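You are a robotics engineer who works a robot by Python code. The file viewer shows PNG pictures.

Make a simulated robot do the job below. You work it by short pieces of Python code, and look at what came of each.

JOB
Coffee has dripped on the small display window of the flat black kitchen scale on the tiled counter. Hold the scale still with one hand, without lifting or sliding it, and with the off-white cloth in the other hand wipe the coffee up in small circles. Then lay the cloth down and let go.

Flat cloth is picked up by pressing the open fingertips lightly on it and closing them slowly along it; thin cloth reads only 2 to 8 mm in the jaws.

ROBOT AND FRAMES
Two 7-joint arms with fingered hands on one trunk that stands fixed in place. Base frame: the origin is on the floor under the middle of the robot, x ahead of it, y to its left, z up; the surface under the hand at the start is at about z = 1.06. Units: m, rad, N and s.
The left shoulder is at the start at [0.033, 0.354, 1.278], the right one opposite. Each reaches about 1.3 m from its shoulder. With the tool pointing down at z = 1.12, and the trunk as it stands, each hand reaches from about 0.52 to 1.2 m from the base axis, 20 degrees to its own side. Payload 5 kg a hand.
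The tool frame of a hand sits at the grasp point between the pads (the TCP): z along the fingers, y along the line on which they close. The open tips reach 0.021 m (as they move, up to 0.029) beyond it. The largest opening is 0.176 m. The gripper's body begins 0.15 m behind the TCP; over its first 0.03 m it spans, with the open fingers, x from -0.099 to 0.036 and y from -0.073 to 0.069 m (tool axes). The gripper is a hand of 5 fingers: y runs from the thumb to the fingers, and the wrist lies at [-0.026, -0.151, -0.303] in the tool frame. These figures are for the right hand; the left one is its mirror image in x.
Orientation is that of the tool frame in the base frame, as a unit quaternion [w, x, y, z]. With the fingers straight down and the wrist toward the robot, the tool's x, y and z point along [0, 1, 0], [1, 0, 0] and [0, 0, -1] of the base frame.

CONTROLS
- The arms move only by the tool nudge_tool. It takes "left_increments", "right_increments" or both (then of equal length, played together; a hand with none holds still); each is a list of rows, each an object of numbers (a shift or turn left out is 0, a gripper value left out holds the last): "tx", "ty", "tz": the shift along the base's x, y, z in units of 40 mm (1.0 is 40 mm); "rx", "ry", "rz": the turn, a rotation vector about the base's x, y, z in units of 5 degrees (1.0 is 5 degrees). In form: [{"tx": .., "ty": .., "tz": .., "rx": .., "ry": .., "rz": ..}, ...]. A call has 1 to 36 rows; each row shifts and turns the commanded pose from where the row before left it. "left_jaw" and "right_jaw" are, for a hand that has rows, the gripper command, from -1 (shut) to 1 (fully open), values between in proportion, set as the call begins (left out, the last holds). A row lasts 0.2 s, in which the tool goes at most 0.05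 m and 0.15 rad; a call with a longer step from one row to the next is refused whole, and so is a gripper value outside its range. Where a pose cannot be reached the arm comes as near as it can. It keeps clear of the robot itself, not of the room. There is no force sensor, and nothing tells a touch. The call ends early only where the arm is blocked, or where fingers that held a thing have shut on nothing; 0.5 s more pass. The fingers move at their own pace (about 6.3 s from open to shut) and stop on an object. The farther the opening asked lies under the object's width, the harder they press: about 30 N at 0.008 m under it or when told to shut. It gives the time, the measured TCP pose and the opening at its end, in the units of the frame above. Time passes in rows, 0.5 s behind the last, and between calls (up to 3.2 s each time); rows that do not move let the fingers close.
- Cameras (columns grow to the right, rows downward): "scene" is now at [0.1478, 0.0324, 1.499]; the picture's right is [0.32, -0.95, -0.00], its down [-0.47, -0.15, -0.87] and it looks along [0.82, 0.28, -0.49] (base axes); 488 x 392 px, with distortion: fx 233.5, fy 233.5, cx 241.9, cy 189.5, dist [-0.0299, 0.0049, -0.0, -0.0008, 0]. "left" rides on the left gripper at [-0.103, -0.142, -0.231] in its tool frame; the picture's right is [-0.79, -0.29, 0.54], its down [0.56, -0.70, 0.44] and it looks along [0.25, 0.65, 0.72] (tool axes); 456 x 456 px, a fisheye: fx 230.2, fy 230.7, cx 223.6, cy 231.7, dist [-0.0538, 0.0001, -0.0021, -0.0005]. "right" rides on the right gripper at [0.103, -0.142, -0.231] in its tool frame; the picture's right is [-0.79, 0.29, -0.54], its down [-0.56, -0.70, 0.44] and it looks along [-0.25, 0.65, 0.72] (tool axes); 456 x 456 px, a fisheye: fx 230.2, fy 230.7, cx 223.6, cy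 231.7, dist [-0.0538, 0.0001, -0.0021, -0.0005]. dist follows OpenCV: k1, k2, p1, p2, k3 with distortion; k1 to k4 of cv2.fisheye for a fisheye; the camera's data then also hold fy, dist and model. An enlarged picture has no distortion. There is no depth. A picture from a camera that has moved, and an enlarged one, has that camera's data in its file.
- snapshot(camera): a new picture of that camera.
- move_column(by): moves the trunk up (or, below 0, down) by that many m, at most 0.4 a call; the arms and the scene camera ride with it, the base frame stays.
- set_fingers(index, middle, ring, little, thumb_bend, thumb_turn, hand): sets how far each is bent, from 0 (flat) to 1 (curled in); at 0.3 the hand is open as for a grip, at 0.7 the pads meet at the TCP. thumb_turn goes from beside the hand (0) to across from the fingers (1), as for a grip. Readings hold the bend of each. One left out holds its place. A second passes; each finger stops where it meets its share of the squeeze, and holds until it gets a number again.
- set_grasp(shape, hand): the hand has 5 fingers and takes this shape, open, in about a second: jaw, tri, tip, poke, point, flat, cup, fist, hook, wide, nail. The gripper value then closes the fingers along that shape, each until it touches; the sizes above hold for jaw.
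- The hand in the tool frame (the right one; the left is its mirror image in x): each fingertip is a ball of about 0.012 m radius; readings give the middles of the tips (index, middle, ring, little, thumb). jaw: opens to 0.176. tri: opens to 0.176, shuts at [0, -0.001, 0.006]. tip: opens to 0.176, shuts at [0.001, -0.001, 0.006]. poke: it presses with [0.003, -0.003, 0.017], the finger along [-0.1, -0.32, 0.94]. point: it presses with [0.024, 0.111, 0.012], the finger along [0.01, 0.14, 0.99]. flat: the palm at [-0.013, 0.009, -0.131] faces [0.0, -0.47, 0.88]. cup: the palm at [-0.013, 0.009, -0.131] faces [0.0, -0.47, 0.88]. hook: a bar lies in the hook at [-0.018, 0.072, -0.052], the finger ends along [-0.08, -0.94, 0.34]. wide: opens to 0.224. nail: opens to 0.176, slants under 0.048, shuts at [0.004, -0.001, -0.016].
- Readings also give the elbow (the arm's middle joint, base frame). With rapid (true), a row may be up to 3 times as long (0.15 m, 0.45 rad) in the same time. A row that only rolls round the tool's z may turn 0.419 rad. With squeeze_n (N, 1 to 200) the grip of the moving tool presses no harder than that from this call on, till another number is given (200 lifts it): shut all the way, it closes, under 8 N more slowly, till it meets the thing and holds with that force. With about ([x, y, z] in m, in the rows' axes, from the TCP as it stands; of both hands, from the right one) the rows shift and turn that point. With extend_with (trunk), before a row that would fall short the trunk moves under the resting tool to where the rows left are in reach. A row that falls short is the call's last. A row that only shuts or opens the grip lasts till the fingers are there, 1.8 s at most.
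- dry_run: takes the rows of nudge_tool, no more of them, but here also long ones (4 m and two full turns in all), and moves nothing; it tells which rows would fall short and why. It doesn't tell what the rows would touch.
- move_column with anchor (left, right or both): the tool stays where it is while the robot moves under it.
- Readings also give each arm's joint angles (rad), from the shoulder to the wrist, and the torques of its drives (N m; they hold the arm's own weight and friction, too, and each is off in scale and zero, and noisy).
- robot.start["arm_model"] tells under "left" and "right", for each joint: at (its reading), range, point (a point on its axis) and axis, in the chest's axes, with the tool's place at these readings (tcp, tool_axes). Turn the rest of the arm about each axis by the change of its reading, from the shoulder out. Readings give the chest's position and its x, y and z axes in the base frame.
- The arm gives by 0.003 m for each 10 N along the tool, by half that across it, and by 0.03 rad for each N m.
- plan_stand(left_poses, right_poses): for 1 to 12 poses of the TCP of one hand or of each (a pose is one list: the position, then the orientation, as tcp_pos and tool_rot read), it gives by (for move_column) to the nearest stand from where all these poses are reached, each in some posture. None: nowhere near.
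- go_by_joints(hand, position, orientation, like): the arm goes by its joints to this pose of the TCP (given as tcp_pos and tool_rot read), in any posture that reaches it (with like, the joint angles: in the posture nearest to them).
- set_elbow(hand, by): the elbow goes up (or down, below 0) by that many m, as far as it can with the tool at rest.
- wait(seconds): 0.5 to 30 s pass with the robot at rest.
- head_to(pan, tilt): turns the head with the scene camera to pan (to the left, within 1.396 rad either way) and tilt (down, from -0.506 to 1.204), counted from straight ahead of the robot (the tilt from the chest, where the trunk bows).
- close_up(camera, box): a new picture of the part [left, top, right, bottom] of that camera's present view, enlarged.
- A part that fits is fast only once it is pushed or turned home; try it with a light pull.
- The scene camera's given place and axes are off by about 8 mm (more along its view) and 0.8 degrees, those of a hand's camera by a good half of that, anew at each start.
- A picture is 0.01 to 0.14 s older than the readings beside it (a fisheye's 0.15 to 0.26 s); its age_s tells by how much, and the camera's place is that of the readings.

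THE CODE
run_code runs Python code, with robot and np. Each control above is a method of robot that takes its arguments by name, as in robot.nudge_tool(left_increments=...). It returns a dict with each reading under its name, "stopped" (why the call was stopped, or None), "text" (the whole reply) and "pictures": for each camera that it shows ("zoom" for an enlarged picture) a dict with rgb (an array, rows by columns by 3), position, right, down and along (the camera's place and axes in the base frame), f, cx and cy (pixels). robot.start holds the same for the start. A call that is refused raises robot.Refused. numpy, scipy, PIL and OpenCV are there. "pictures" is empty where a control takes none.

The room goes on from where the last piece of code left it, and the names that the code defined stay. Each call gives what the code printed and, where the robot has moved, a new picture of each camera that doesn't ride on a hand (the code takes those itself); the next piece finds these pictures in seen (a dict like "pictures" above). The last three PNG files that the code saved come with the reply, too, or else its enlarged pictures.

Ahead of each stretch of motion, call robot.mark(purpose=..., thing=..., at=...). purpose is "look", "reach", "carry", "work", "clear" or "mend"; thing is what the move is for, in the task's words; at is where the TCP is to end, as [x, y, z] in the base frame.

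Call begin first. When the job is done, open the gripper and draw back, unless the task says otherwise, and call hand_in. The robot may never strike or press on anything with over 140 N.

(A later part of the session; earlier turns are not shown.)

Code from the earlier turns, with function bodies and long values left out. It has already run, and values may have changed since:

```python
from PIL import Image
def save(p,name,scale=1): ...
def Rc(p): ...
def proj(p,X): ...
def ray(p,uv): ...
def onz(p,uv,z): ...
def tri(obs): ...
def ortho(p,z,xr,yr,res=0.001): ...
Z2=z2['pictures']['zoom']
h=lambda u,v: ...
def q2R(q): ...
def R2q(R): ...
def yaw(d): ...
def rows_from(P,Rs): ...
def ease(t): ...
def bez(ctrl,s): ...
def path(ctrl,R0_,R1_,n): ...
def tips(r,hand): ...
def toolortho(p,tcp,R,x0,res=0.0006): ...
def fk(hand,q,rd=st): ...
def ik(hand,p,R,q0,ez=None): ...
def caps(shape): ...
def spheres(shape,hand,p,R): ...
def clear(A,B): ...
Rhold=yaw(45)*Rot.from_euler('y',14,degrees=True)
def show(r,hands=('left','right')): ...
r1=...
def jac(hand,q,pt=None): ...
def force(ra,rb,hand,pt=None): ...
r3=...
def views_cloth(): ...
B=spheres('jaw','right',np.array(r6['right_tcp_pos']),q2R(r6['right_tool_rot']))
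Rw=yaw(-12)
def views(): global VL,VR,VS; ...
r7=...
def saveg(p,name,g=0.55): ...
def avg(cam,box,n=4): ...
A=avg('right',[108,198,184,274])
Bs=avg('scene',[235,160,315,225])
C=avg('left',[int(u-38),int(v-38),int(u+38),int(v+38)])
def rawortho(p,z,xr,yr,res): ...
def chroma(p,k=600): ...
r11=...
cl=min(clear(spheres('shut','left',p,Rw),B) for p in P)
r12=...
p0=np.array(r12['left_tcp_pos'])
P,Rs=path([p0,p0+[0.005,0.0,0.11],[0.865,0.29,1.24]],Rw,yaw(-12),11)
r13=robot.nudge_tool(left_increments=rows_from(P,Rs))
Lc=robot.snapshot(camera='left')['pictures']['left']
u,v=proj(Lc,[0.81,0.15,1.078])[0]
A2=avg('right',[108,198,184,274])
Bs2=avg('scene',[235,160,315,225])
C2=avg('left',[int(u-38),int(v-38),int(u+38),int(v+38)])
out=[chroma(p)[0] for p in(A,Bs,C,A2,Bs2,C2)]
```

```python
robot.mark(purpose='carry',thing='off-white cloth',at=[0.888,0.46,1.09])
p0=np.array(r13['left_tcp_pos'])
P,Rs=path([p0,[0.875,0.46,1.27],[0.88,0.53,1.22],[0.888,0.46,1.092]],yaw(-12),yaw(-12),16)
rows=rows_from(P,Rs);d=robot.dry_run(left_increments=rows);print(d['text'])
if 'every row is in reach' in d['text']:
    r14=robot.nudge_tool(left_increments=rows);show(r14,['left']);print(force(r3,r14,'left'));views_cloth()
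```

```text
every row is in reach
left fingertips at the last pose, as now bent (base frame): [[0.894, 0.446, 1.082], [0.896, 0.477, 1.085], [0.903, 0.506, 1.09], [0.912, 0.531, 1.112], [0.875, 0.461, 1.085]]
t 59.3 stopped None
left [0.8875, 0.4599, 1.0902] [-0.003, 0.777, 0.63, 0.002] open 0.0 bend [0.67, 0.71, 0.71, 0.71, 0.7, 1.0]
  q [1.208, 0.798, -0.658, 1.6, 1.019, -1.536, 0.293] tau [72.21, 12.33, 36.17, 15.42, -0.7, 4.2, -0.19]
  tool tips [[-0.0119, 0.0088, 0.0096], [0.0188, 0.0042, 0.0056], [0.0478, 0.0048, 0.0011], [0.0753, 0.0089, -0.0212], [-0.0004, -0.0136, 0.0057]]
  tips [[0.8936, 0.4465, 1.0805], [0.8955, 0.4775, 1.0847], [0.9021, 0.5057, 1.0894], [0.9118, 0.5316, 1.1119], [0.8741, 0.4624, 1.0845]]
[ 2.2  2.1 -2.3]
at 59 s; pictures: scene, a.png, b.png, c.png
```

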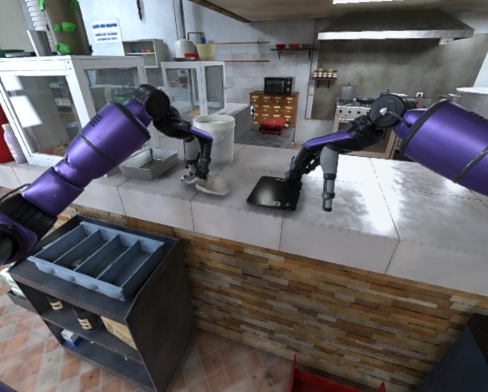

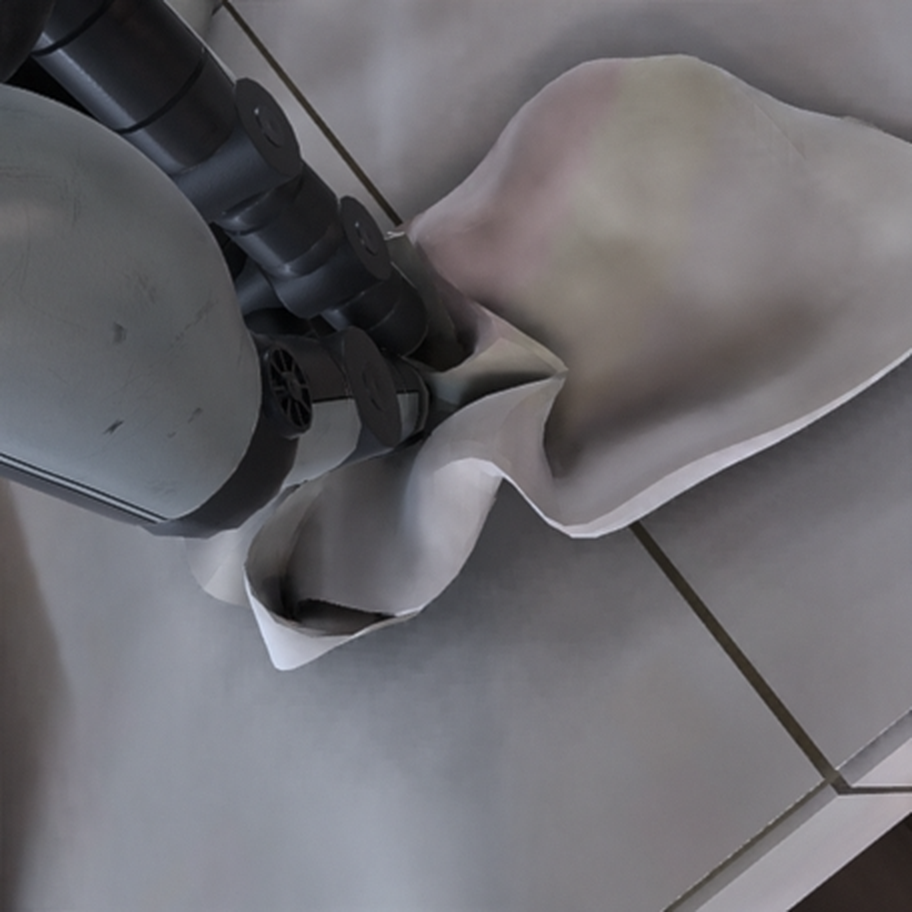

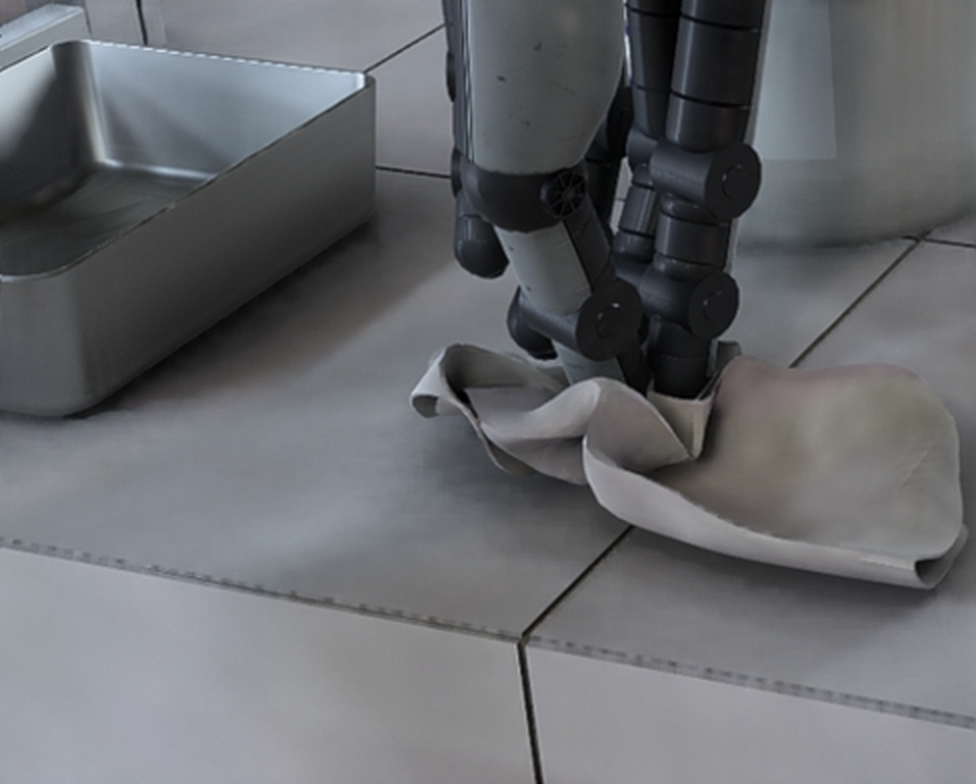

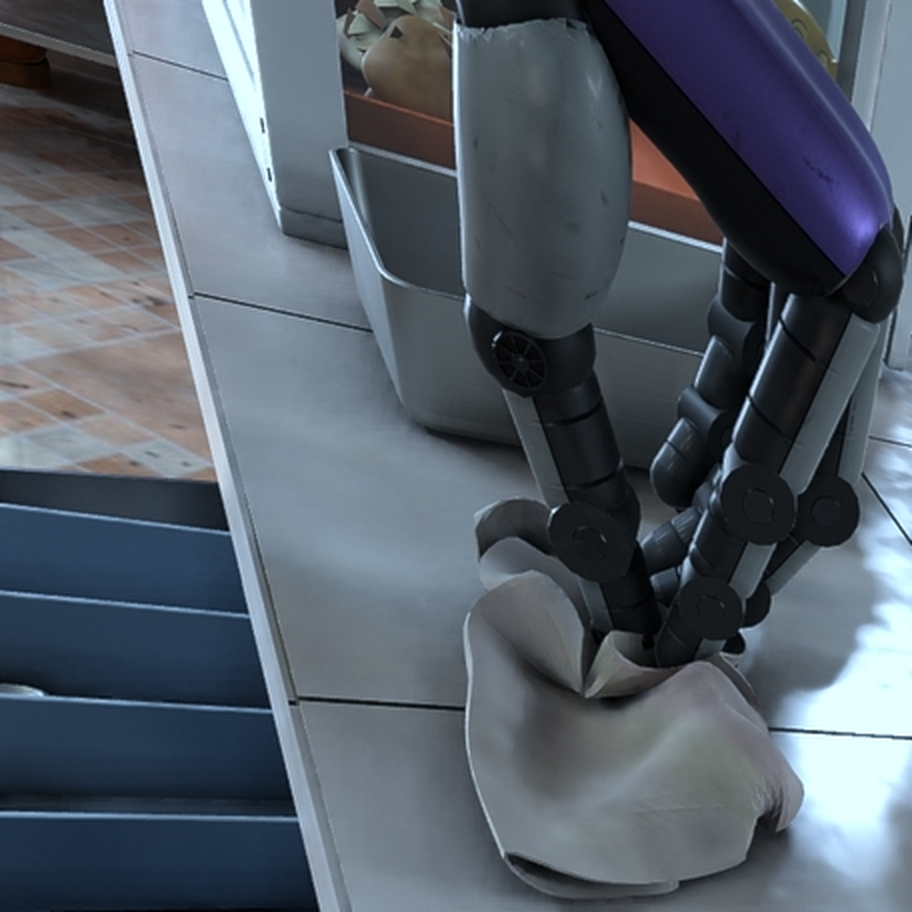

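```python
pl=np.array(r14['left_tcp_pos']);pr=np.array(r14['right_tcp_pos'])
el=np.array([0.80,0.48,1.25])
P,Rs=path([pl,pl+[0,0,0.10],el],Rw,Rw,12); rl=[dict(tz=0.0)]*4+rows_from(P,Rs)
P,Rs=path([pr,pr+[0,0,0.07],pr+[0,0,0.10],pr+[-0.07,-0.09,0.15]],Rhold,Rhold,16); rr=rows_from(P,Rs)
d=robot.dry_run(left_increments=rl,right_increments=rr);print(d['text'])
if 'fall short' not in d['text']:
    robot.mark(purpose='clear',thing='off-white cloth and kitchen scale',at=[float(v) for v in el])
    r15=robot.nudge_tool(left_increments=rl,right_increments=rr,left_jaw=0.0);show(r15)
    save(robot.close_up(camera='scene',box=[110,100,330,250])['pictures']['zoom'],'a.png',2)
    Zf=robot.close_up(camera='scene',box=[235,160,315,225])['pictures']['zoom'];save(Zf,'b.png',2)
    Image.fromarray(np.hstack([ortho(p,1.0775,(0.72,1.05),(0.03,0.28),0.0005) for p in(Z2,Zf)])).save('c.png')
```

```text
every row is in reach
left fingertips at the last pose, as now bent (base frame): [[0.807, 0.466, 1.242], [0.808, 0.498, 1.245], [0.815, 0.526, 1.25], [0.825, 0.551, 1.272], [0.787, 0.482, 1.245]]
right fingertips at the last pose, as now bent (base frame): [[0.862, 0.033, 1.244], [0.883, 0.014, 1.236], [0.904, -0.007, 1.236], [0.926, -0.034, 1.26], [0.728, -0.117, 1.243]]
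t 63.6 stopped None
left [0.801, 0.4798, 1.2504] [-0.002, 0.776, 0.63, 0.001] open 0.0895 bend [0.5, 0.5, 0.5, 0.5, 0.5, 1.0]
  q [1.393, 0.853, -0.583, 1.696, 1.161, -1.791, 0.346] tau [67.27, 9.6, 33.41, 10.7, -1.27, 4.48, -0.13]
  tool tips [[-0.0105, 0.0558, 0.008], [0.019, 0.0555, 0.0069], [0.048, 0.0585, 0.0004], [0.0746, 0.0606, -0.0212], [0.0002, -0.0593, 0.0061]]
  tips [[0.8534, 0.4581, 1.2423], [0.8592, 0.487, 1.2435], [0.8681, 0.5148, 1.2501], [0.8757, 0.5403, 1.2718], [0.743, 0.4922, 1.2444]]
right [0.8017, -0.0463, 1.247] [-0.113, 0.381, 0.917, 0.046] open 0.1759 bend [0.3, 0.3, 0.3, 0.3, 0.31, 0.97]
  q [1.691, 0.454, -1.103, 1.443, -1.522, 1.384, -2.836] tau [73.47, -1.87, 27.04, -3.1, 0.35, -6.07, -0.86]
  tool tips [[0.0114, 0.0999, 0.0051], [-0.0195, 0.1008, 0.0069], [-0.0481, 0.1004, 0.0001], [-0.0751, 0.0977, -0.0323], [0.0004, -0.1014, 0.0043]]
  tips [[0.8638, 0.0329, 1.2446], [0.8853, 0.0126, 1.2354], [0.9057, -0.0085, 1.2351], [0.9279, -0.0345, 1.26], [0.7288, -0.1169, 1.2431]]
at 64 s; pictures: scene, a.png, b.png, c.png
```

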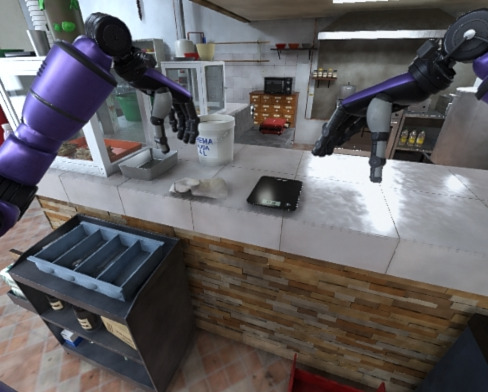

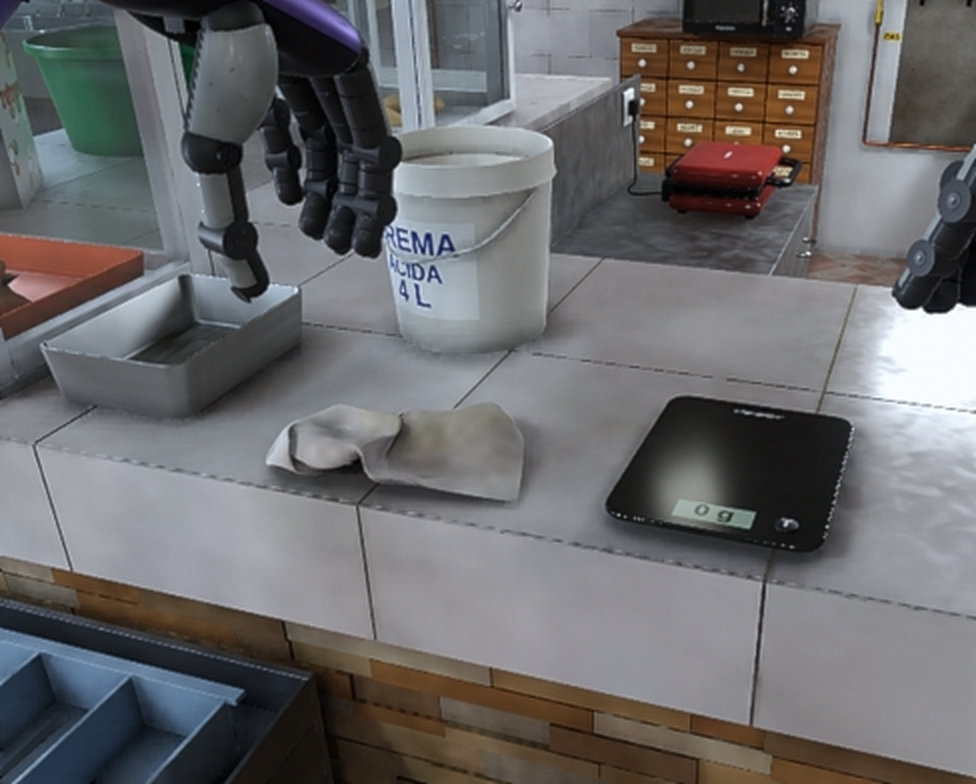

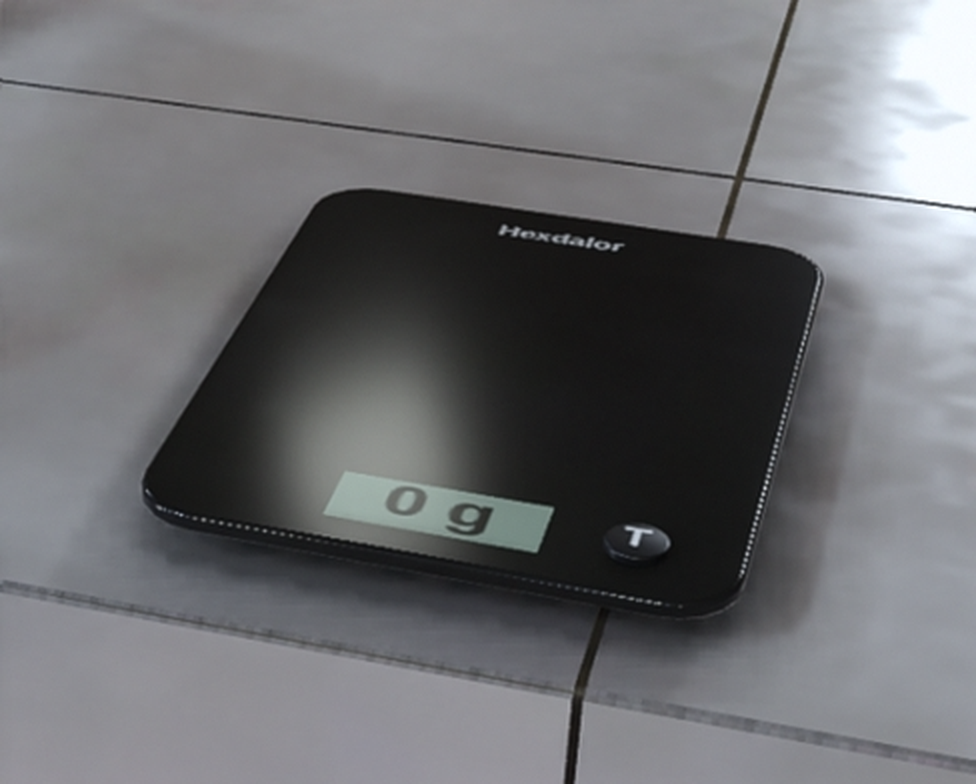

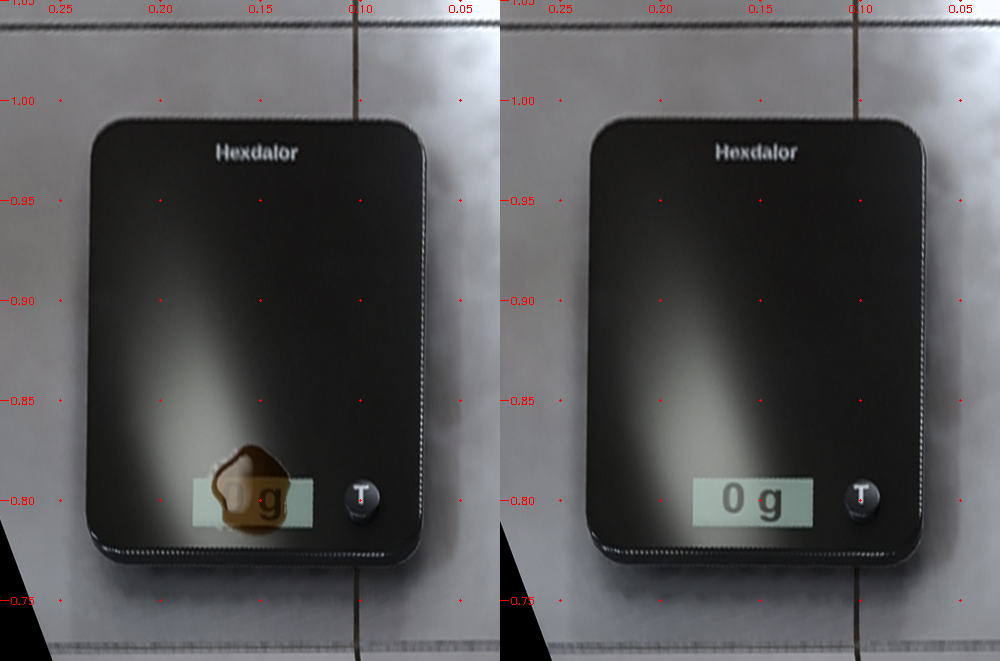

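```python
Lf=robot.snapshot(camera='left')['pictures']['left'];save(Lf,'a.png',2)
Rf=robot.snapshot(camera='right')['pictures']['right']
Image.fromarray(np.vstack([ortho(p,1.062,(0.68,1.08),(0.0,0.7),0.001) for p in(Lf,Rf)])).save('b.png')
```

```text
at 64 s; pictures: a.png, b.png
```

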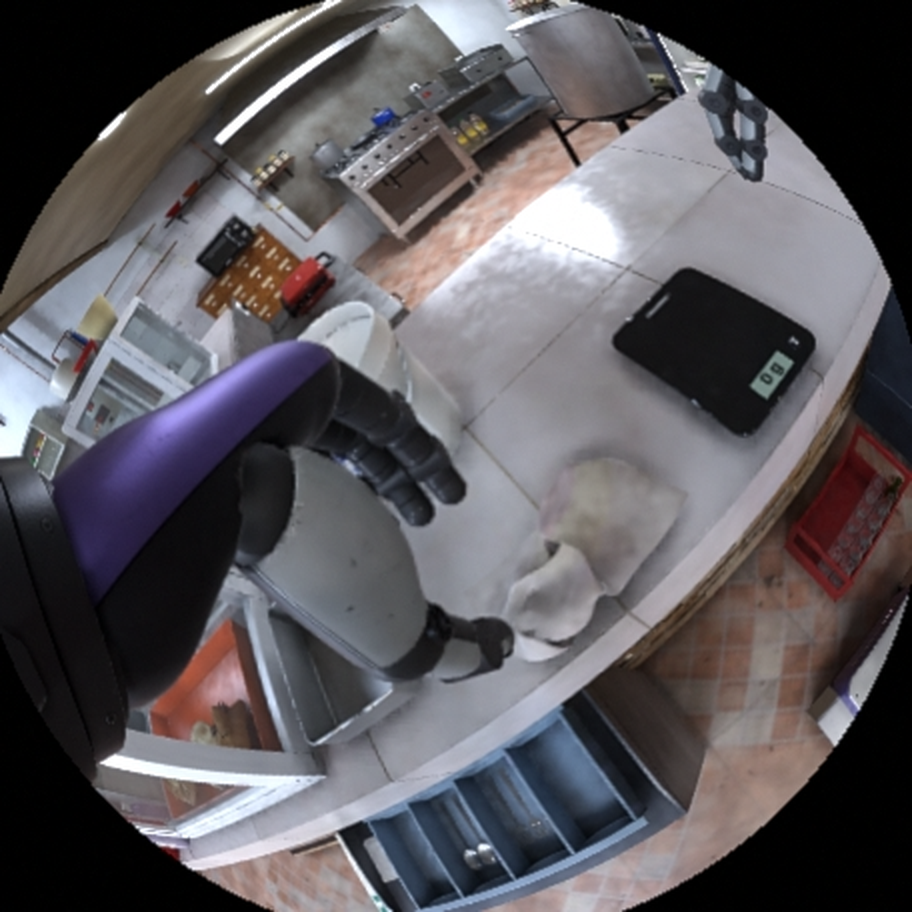

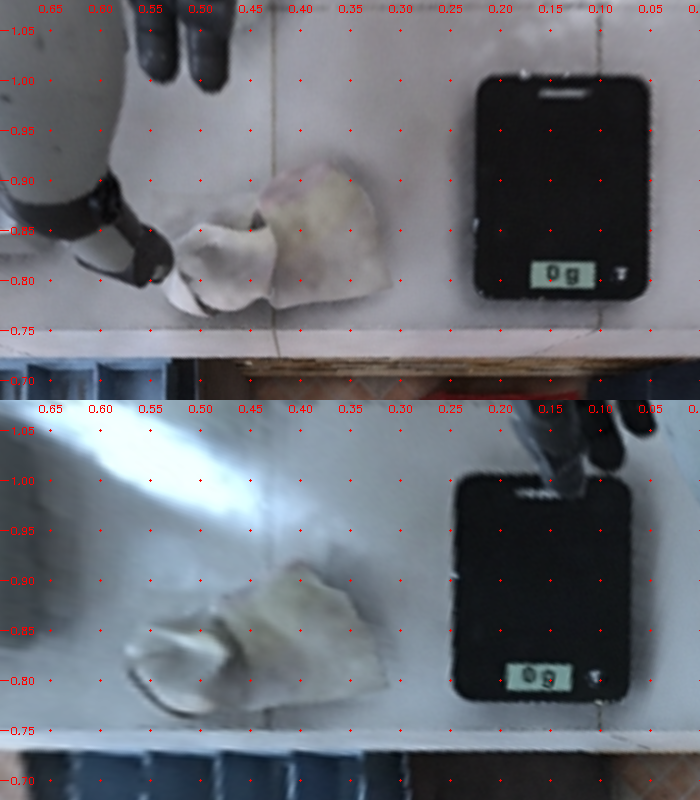

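Request:
hand_in()

```text
Handed in.
```

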